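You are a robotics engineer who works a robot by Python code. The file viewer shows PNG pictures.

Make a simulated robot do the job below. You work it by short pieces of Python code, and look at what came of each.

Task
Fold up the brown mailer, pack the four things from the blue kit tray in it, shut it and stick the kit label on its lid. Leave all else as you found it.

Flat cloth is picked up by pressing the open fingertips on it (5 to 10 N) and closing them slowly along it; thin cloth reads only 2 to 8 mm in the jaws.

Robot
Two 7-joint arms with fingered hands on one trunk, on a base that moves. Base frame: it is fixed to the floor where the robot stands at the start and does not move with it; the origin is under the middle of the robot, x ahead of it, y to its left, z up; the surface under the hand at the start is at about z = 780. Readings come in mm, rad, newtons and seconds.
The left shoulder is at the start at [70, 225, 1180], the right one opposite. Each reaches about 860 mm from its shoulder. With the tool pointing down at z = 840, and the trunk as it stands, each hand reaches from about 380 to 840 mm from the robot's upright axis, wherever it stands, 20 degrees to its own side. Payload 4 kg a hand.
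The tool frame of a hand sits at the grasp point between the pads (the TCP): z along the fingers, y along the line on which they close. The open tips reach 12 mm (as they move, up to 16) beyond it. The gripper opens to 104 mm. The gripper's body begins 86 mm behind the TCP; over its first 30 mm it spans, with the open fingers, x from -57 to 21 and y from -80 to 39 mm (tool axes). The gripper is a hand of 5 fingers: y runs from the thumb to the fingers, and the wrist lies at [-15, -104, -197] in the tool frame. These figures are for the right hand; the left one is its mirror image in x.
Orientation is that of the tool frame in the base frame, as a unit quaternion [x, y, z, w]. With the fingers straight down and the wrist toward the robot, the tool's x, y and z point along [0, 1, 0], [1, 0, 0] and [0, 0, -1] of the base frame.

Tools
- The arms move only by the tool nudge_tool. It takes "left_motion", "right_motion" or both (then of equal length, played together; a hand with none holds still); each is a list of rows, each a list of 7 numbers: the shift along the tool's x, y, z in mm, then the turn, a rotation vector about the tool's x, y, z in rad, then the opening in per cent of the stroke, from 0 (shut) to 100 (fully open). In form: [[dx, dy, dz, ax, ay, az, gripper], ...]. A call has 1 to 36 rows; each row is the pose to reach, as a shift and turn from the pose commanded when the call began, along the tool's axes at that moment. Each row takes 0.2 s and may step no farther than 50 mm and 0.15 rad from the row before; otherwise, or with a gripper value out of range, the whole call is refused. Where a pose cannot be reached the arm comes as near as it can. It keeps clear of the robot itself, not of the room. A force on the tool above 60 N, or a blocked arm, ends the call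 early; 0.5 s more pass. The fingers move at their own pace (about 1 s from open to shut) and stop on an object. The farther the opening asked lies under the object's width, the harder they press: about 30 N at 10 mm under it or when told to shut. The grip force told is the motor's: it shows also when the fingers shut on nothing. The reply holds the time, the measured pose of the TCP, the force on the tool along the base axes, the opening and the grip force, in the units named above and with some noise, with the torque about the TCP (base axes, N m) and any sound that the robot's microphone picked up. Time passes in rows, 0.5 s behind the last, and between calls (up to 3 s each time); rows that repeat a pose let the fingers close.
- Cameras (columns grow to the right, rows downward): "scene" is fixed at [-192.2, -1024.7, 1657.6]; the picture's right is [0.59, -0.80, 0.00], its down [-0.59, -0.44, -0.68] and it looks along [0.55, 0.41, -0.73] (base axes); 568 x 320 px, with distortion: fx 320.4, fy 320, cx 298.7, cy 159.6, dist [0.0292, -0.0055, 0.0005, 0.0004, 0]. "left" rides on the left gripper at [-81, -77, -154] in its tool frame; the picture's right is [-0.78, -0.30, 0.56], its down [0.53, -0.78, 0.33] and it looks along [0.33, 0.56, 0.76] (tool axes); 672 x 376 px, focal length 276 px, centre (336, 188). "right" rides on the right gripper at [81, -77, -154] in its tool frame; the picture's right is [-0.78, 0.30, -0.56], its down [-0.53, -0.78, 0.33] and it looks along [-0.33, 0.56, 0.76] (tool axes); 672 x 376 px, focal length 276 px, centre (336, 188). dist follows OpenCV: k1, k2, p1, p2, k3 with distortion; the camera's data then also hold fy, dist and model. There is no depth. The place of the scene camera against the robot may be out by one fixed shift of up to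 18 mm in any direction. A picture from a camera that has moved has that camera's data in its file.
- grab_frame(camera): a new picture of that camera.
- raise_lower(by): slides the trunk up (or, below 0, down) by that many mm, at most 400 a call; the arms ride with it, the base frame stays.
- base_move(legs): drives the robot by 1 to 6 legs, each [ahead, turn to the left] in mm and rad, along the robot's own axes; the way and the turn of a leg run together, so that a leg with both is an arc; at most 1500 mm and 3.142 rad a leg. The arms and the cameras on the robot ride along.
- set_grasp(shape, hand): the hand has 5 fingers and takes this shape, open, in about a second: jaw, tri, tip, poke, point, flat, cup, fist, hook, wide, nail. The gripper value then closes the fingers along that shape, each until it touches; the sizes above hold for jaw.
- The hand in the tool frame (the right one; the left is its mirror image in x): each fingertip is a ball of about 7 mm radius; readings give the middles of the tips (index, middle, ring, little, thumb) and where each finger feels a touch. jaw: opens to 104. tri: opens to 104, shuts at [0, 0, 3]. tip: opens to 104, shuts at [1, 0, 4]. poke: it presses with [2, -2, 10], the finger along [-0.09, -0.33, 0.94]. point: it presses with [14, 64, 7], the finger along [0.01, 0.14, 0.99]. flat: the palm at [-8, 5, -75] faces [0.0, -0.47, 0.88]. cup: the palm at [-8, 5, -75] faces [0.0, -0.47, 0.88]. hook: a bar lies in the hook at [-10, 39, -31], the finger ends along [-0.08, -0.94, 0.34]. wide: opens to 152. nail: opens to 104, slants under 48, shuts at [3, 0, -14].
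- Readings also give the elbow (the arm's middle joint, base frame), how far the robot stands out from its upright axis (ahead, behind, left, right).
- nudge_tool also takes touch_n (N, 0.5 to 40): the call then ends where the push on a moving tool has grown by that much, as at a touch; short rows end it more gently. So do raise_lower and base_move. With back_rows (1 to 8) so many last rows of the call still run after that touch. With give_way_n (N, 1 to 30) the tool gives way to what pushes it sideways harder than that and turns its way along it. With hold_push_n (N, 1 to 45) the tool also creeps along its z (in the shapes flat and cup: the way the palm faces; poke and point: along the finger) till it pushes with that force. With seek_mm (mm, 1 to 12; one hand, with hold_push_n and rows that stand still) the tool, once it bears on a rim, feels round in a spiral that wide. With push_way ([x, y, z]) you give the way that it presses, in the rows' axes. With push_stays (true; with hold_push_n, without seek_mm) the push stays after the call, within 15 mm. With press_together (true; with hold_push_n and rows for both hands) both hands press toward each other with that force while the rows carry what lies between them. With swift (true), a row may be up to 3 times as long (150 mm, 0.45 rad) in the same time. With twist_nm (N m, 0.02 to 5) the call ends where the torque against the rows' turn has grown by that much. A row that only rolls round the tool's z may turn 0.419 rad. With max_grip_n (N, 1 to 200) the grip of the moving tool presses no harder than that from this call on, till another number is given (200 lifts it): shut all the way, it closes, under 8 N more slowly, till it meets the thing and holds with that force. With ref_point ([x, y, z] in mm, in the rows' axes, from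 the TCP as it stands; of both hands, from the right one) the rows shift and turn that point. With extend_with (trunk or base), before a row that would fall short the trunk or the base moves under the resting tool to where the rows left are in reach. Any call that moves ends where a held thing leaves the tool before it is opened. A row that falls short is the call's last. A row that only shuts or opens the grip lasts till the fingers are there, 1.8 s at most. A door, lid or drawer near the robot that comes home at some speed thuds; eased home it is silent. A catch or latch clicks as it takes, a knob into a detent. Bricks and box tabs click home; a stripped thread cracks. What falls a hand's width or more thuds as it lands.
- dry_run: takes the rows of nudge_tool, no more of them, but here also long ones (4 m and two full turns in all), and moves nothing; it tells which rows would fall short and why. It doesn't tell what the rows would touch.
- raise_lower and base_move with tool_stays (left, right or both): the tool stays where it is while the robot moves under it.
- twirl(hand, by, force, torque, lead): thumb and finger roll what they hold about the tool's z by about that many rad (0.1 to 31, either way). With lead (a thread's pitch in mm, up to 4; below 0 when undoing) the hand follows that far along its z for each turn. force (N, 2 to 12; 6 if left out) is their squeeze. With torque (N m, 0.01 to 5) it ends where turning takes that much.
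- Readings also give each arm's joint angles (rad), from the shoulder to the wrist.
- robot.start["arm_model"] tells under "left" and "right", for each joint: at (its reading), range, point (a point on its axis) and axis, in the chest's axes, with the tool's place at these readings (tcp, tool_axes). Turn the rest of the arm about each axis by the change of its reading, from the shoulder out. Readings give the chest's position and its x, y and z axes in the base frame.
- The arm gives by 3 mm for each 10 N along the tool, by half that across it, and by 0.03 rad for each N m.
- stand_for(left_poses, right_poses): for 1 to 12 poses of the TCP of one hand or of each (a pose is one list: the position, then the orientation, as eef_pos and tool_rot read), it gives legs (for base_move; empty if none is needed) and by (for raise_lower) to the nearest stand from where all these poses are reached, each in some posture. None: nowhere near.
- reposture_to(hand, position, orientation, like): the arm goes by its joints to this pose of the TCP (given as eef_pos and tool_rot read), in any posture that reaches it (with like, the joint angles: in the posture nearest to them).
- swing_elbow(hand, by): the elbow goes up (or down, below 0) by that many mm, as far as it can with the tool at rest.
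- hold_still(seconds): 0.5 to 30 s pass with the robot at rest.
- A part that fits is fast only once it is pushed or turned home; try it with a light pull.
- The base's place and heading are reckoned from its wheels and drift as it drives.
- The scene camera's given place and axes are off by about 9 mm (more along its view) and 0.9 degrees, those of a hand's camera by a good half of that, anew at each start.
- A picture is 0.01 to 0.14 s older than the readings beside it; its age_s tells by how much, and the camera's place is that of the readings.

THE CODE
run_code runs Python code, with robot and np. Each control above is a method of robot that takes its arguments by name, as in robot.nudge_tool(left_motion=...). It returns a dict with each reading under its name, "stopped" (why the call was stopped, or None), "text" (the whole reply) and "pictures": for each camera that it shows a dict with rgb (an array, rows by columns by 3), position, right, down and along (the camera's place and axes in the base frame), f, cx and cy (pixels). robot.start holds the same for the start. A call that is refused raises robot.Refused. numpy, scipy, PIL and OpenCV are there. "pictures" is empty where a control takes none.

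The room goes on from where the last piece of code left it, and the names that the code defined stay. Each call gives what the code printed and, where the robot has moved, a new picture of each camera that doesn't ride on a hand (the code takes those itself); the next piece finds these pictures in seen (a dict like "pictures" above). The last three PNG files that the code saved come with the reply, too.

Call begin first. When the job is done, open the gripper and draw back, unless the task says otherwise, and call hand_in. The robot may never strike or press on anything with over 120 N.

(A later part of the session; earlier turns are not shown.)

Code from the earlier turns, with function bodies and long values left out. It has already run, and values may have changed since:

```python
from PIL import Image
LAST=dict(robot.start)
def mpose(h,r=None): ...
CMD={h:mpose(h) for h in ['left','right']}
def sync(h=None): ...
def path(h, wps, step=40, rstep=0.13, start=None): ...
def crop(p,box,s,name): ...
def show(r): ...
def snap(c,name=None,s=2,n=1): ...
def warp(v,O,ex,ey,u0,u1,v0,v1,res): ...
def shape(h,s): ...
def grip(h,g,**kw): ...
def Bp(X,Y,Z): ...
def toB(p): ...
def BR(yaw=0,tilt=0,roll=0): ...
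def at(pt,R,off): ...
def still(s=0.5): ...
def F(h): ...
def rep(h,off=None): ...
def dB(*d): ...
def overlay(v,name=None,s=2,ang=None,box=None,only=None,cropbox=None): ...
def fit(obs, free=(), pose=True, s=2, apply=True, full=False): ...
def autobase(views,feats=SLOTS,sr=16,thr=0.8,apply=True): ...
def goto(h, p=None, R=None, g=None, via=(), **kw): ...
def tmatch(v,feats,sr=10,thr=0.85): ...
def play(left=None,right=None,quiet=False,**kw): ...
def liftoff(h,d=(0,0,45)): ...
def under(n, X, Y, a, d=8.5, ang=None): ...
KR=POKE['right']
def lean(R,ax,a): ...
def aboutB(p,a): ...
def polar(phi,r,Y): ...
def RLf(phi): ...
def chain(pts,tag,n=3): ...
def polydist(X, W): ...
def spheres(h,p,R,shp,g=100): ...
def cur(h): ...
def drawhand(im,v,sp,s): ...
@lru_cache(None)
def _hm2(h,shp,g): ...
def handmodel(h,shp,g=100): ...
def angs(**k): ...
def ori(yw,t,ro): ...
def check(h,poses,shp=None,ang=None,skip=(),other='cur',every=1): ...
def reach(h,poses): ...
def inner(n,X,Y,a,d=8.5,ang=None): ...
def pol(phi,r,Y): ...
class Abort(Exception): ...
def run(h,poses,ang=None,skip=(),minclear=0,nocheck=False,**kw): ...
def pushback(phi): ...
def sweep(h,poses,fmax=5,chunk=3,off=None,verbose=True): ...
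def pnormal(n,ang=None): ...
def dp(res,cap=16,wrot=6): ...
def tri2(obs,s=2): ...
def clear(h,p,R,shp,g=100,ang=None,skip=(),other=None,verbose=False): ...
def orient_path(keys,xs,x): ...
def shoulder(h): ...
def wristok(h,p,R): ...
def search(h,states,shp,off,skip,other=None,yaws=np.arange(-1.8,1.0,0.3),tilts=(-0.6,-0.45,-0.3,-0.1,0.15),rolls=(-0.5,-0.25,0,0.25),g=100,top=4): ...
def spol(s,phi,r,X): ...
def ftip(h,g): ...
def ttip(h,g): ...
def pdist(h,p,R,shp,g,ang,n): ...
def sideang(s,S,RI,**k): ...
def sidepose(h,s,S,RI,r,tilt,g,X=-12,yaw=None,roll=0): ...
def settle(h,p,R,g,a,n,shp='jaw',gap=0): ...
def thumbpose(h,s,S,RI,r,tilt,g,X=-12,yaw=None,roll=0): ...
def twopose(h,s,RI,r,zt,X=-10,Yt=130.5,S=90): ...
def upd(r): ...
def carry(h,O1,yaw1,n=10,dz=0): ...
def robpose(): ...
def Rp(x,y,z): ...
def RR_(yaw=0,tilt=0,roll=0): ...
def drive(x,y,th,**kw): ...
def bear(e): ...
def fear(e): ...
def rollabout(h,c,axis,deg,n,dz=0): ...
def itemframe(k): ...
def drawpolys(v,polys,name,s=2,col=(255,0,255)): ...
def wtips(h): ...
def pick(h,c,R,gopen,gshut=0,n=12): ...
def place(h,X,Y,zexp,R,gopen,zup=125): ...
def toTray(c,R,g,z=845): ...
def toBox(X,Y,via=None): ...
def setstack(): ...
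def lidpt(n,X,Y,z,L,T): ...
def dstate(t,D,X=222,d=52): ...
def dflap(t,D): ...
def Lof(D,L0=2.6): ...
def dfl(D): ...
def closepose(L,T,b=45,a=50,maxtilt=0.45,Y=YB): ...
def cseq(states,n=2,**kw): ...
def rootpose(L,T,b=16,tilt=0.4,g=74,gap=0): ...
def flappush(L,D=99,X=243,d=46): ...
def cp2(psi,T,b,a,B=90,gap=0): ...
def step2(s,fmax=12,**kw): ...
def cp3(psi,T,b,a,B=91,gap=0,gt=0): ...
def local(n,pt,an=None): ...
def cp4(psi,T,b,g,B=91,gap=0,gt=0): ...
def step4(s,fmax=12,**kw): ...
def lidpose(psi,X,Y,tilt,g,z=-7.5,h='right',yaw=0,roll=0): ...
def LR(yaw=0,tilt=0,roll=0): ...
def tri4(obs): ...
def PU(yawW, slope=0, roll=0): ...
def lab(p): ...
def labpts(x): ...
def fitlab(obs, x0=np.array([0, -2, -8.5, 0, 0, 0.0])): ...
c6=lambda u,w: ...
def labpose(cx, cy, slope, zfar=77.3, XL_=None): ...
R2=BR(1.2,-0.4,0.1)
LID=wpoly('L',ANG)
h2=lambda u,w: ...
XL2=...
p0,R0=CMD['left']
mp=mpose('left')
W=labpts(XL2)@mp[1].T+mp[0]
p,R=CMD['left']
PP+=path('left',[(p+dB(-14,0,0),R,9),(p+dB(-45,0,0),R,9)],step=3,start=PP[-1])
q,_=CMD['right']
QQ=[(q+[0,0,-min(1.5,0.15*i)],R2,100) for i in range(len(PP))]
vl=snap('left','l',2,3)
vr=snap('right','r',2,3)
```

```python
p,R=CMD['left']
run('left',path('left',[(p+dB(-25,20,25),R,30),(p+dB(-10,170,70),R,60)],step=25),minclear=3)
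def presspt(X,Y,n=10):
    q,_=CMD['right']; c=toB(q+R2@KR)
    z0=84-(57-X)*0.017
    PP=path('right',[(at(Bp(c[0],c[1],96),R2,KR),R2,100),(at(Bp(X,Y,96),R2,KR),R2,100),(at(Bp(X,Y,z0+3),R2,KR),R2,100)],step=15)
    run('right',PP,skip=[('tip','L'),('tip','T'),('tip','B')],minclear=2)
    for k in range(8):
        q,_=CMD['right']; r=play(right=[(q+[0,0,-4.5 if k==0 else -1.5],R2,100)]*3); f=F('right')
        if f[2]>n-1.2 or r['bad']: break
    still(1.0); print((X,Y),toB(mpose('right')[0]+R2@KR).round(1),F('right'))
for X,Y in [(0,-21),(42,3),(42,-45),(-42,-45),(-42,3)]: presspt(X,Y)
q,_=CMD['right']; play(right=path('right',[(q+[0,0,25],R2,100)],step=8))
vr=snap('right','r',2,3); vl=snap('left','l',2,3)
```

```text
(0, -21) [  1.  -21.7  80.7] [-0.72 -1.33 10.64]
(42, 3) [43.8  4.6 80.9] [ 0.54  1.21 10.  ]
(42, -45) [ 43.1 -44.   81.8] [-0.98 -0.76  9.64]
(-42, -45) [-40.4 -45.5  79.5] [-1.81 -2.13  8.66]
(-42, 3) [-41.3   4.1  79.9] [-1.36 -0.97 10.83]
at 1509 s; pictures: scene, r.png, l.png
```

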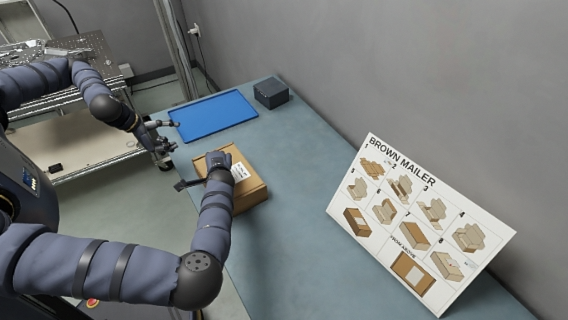

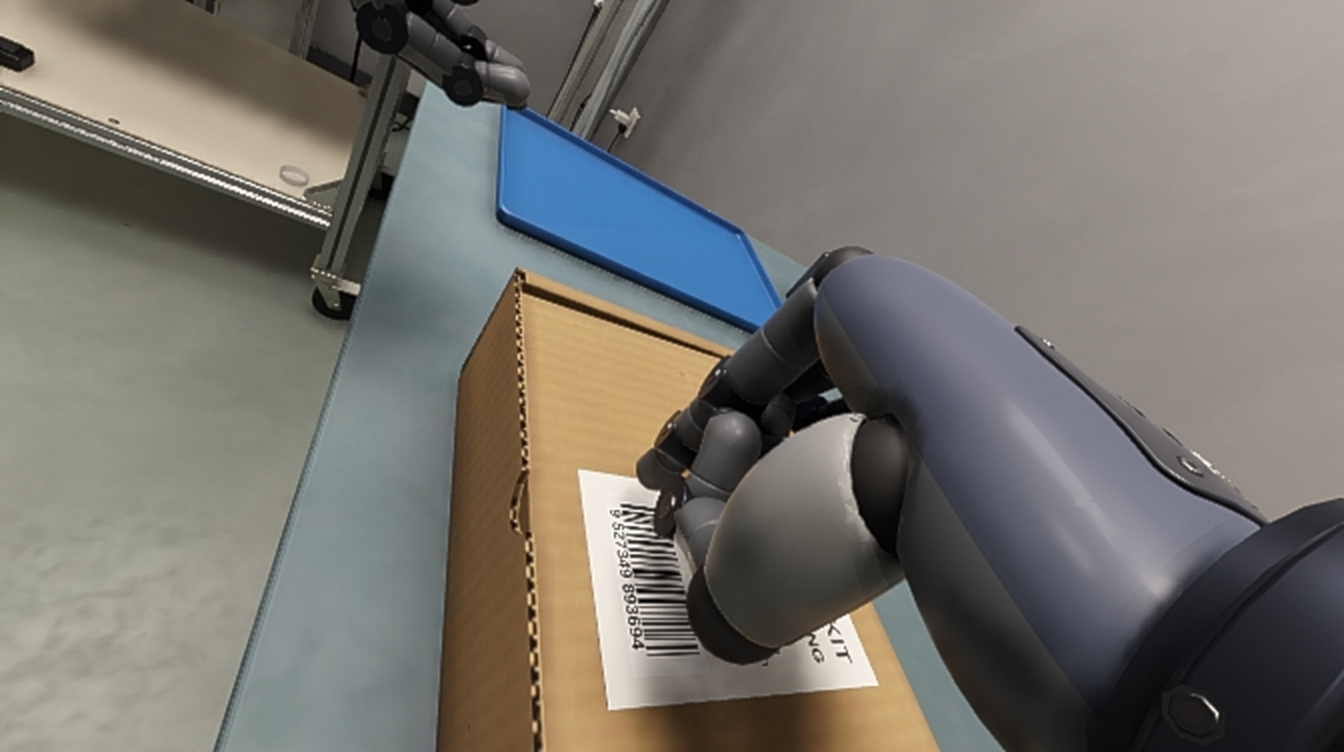

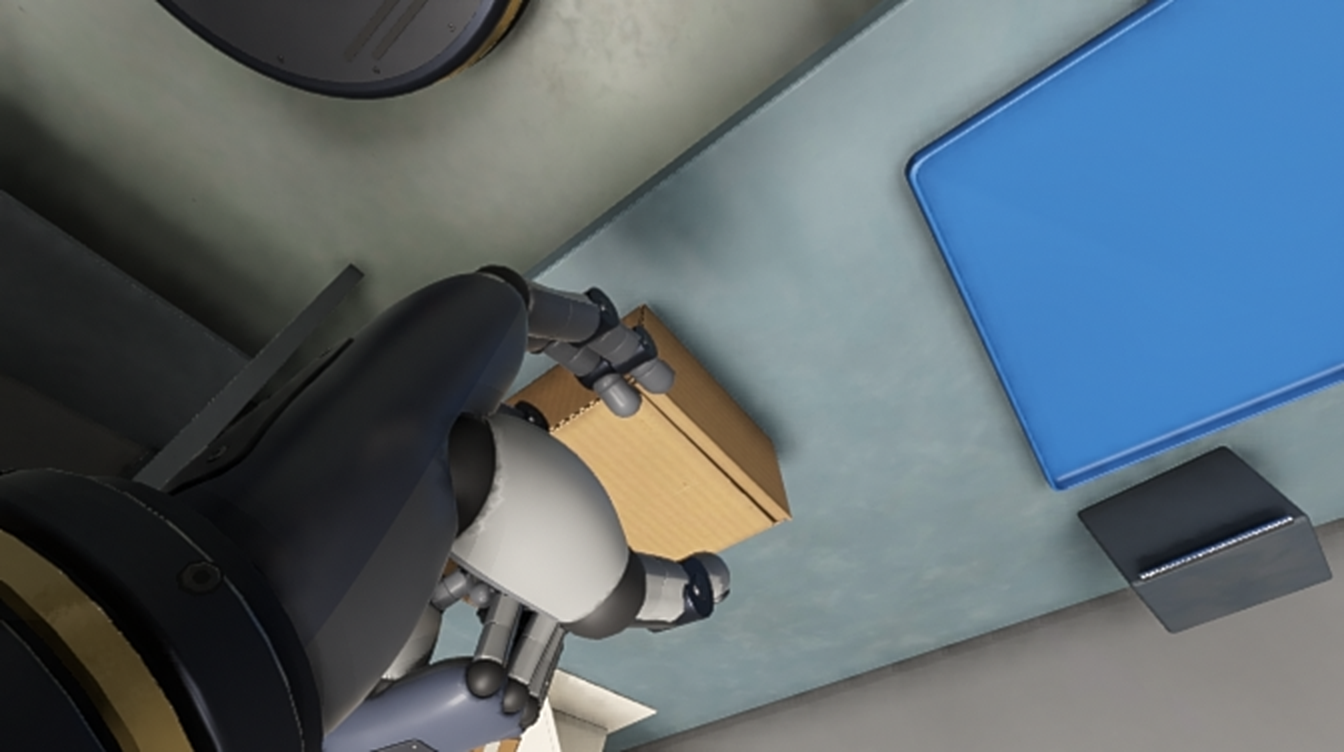

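```python
Rview=BR(1.2,-0.1,0.1); pview=at(Bp(110,-15,150),Rview,KR)
def look(name):
    run('right',path('right',[(pview,Rview,100)],step=25),minclear=5); still()
    v=snap('right',False,4)
    im,m,_=warp(v,Bp(0,0,76.5),dB(0,-1,0),dB(1,0,0),-140,140,-95,95,0.25)
    Image.fromarray(im).save(name+'.png'); return v,im
v0,i0=look('t0')
run('right',path('right',[(at(Bp(-3,-21,100),R2,KR),R2,100),(at(Bp(-3,-21,86),R2,KR),R2,100)],step=20),skip=[('tip','L')],minclear=2)
for k in range(5):
    q,_=CMD['right']; play(right=[(q+[0,0,-3.5 if k==0 else -1.0],R2,100)]*3)
    if F('right')[2]>2: break
print(F('right'))
for k in range(4):
    q,_=CMD['right']; play(right=[(q+dB(2,0,0),R2,100)]*3); print(toB(mpose('right')[0]+R2@KR).round(1),F('right'))
q,_=CMD['right']; play(right=path('right',[(q+[0,0,25],R2,100)],step=6))
v1,i1=look('t1')
```

```text
[ 0.47 -0.68  2.08]
[ -1.7 -21.9  80.5] [-0.36  0.8   2.02]
[  0.8 -20.3  81.2] [-1.24  0.36  3.01]
[  1.6 -21.3  81. ] [-1.32  0.69  3.4 ]
[  4.8 -21.4  81.4] [-1.62 -0.01  4.64]
at 1523 s; pictures: scene, t0.png, t1.png
```

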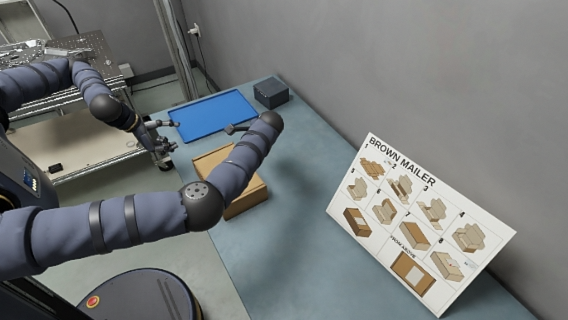

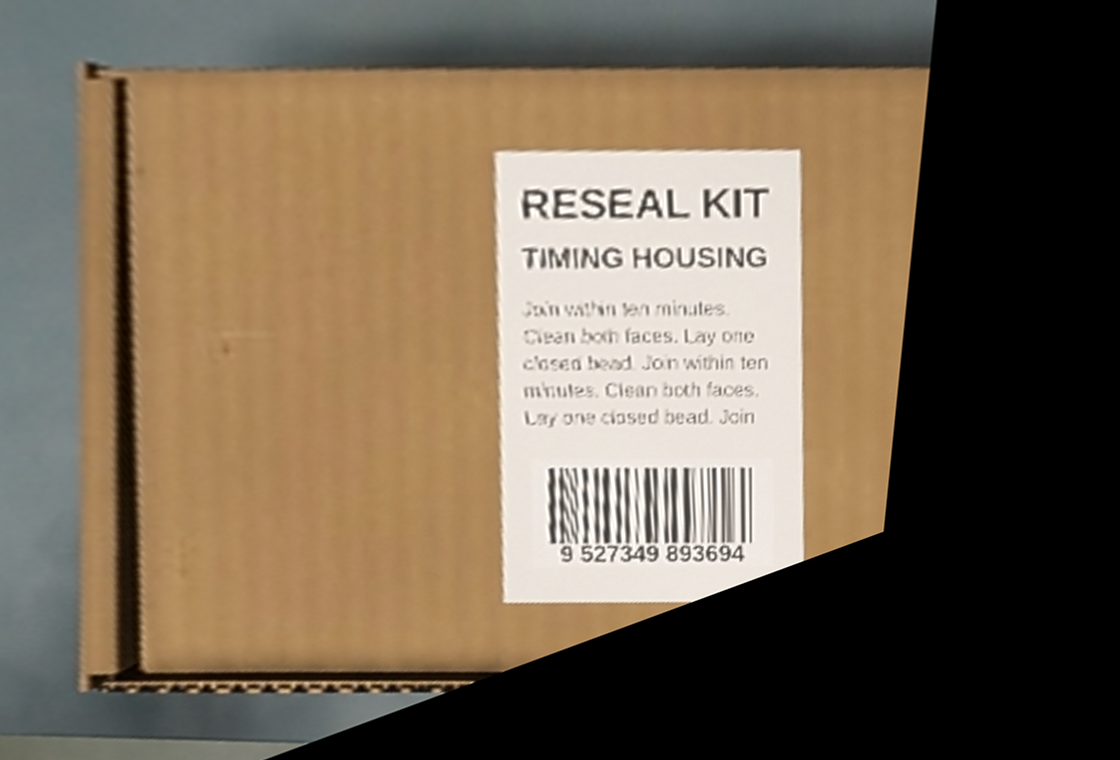

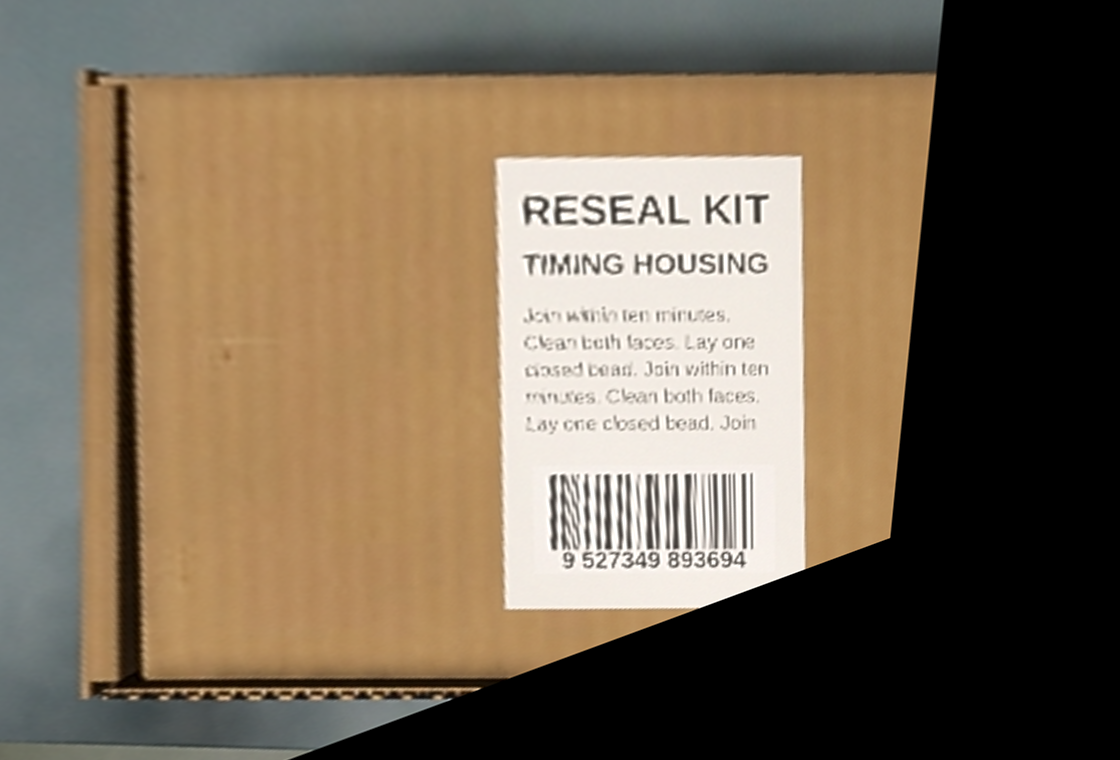

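```python
Rv2=BR(0.5,-0.15); pv2=Bp(-20,-190,210)
print(wristok('right',pv2,Rv2))
q,_=CMD['right']
run('right',path('right',[(q+[0,0,50],Rview,100),(pv2,Rv2,100)]),minclear=20)
shape('right','jaw'); still()
p,R=CMD['left']
run('left',path('left',[(p+dB(0,70,50),R,100)]),minclear=20)
shape('left','jaw'); still(); sync(); grip('left',100,max_grip_n=200); grip('right',100,max_grip_n=200)
still(10)
print(LAST['left_opening'],LAST['right_opening'],toB(mpose('left')[0]),toB(mpose('right')[0]),F('left'),F('right'))
vr=snap('right','r',2,4)
vs=snap('scene',False,5)
a=np.array(Image.fromarray(robot.start['pictures']['scene']['rgb'][60:320,130:530]).resize((800,520),Image.LANCZOS)); b=np.array(Image.fromarray(vs['rgb'][60:320,130:530]).resize((800,520),Image.LANCZOS))
Image.fromarray(np.hstack([a,b])).save('s.png')
```

```text
101.37174348423451
98.4 101.3 [-99.41 217.41 226.9 ] [ -20.68 -189.42  212.6 ] [-0.09  0.03 -0.12] [0.01 0.06 0.06]
at 1541 s; pictures: scene, r.png, s.png
```

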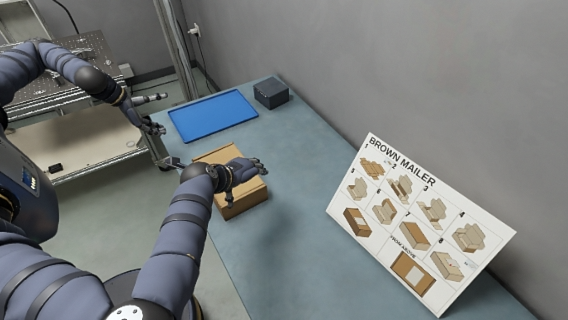

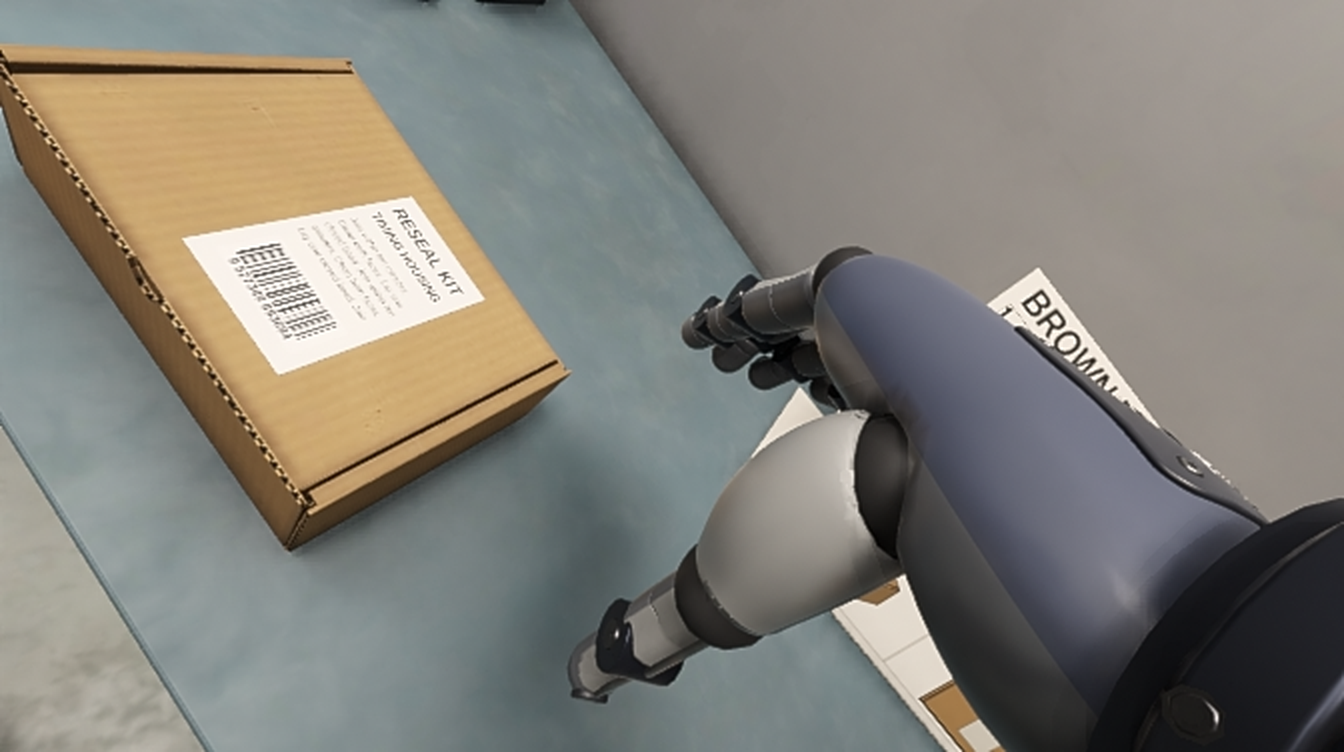

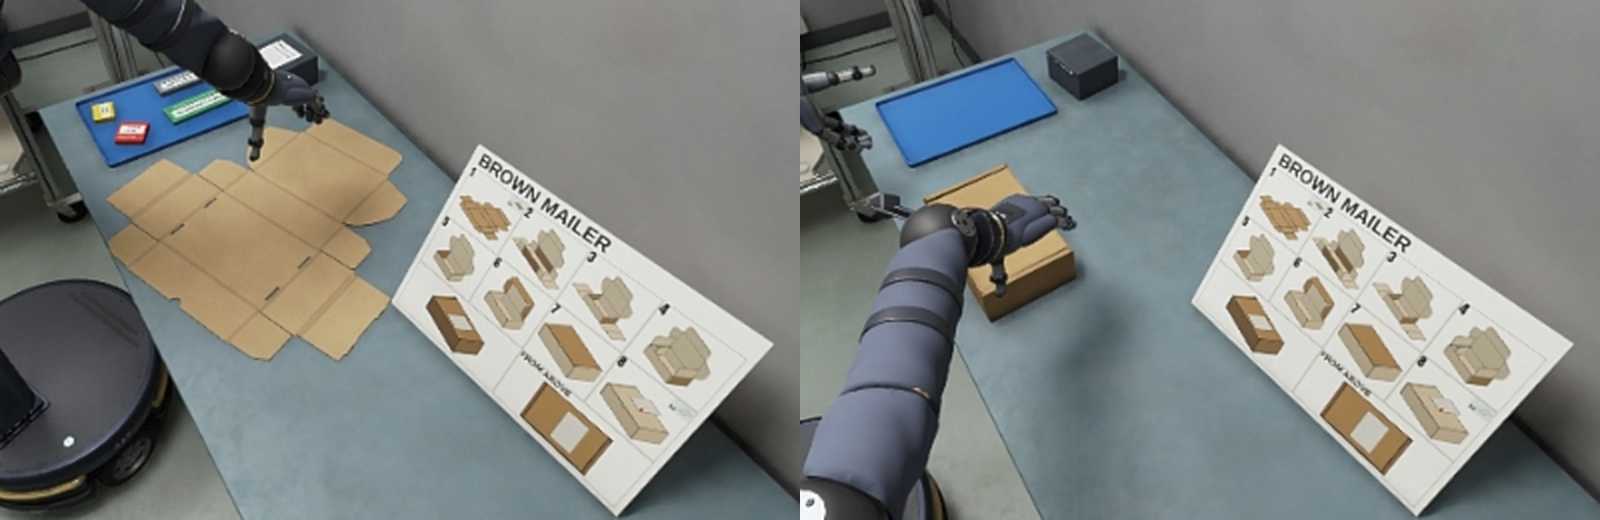

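```python
r=upd(robot.raise_lower(by=120)); show(r); sync(); still(3)
print(toB(mpose('left')[0]),toB(mpose('right')[0]),LAST['left_opening'],LAST['right_opening'])
vr=snap('right','r',2,4)
vs=snap('scene',False,5); crop(vs,(150,60,330,240),5,'s.png')
```

```text
[-98.46 217.45 346.8 ] [ -19.99 -189.26  330.8 ] 98.4 101.3
at 1546 s; pictures: scene, r.png, s.png
```

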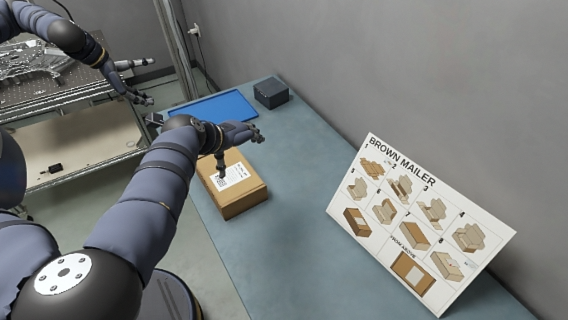

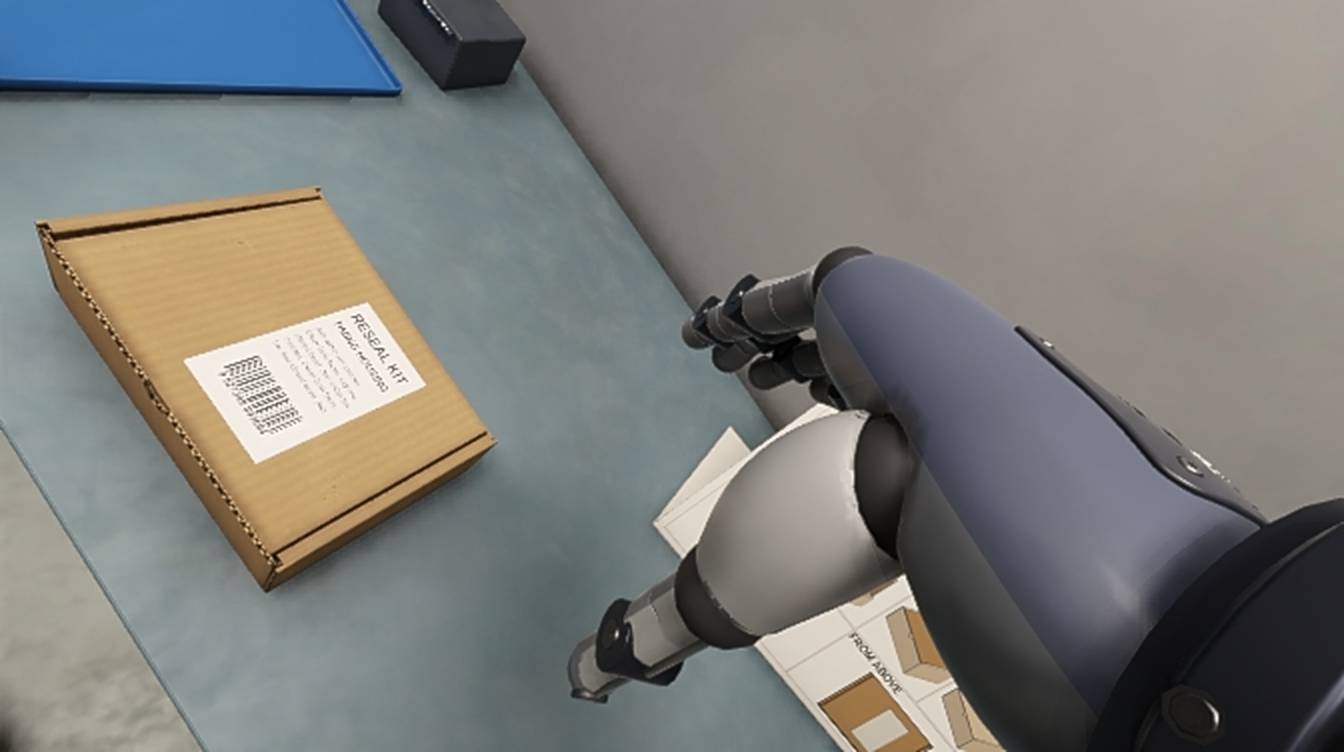

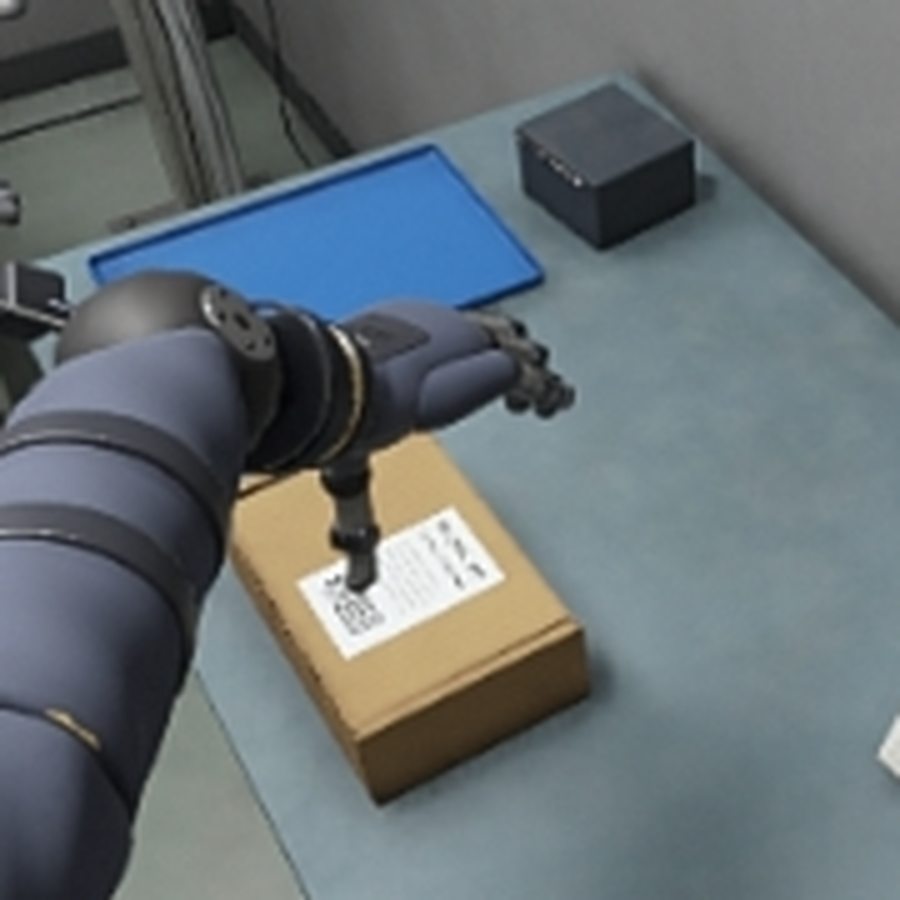

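Request:
hand_in()

```text
Handed in.
```

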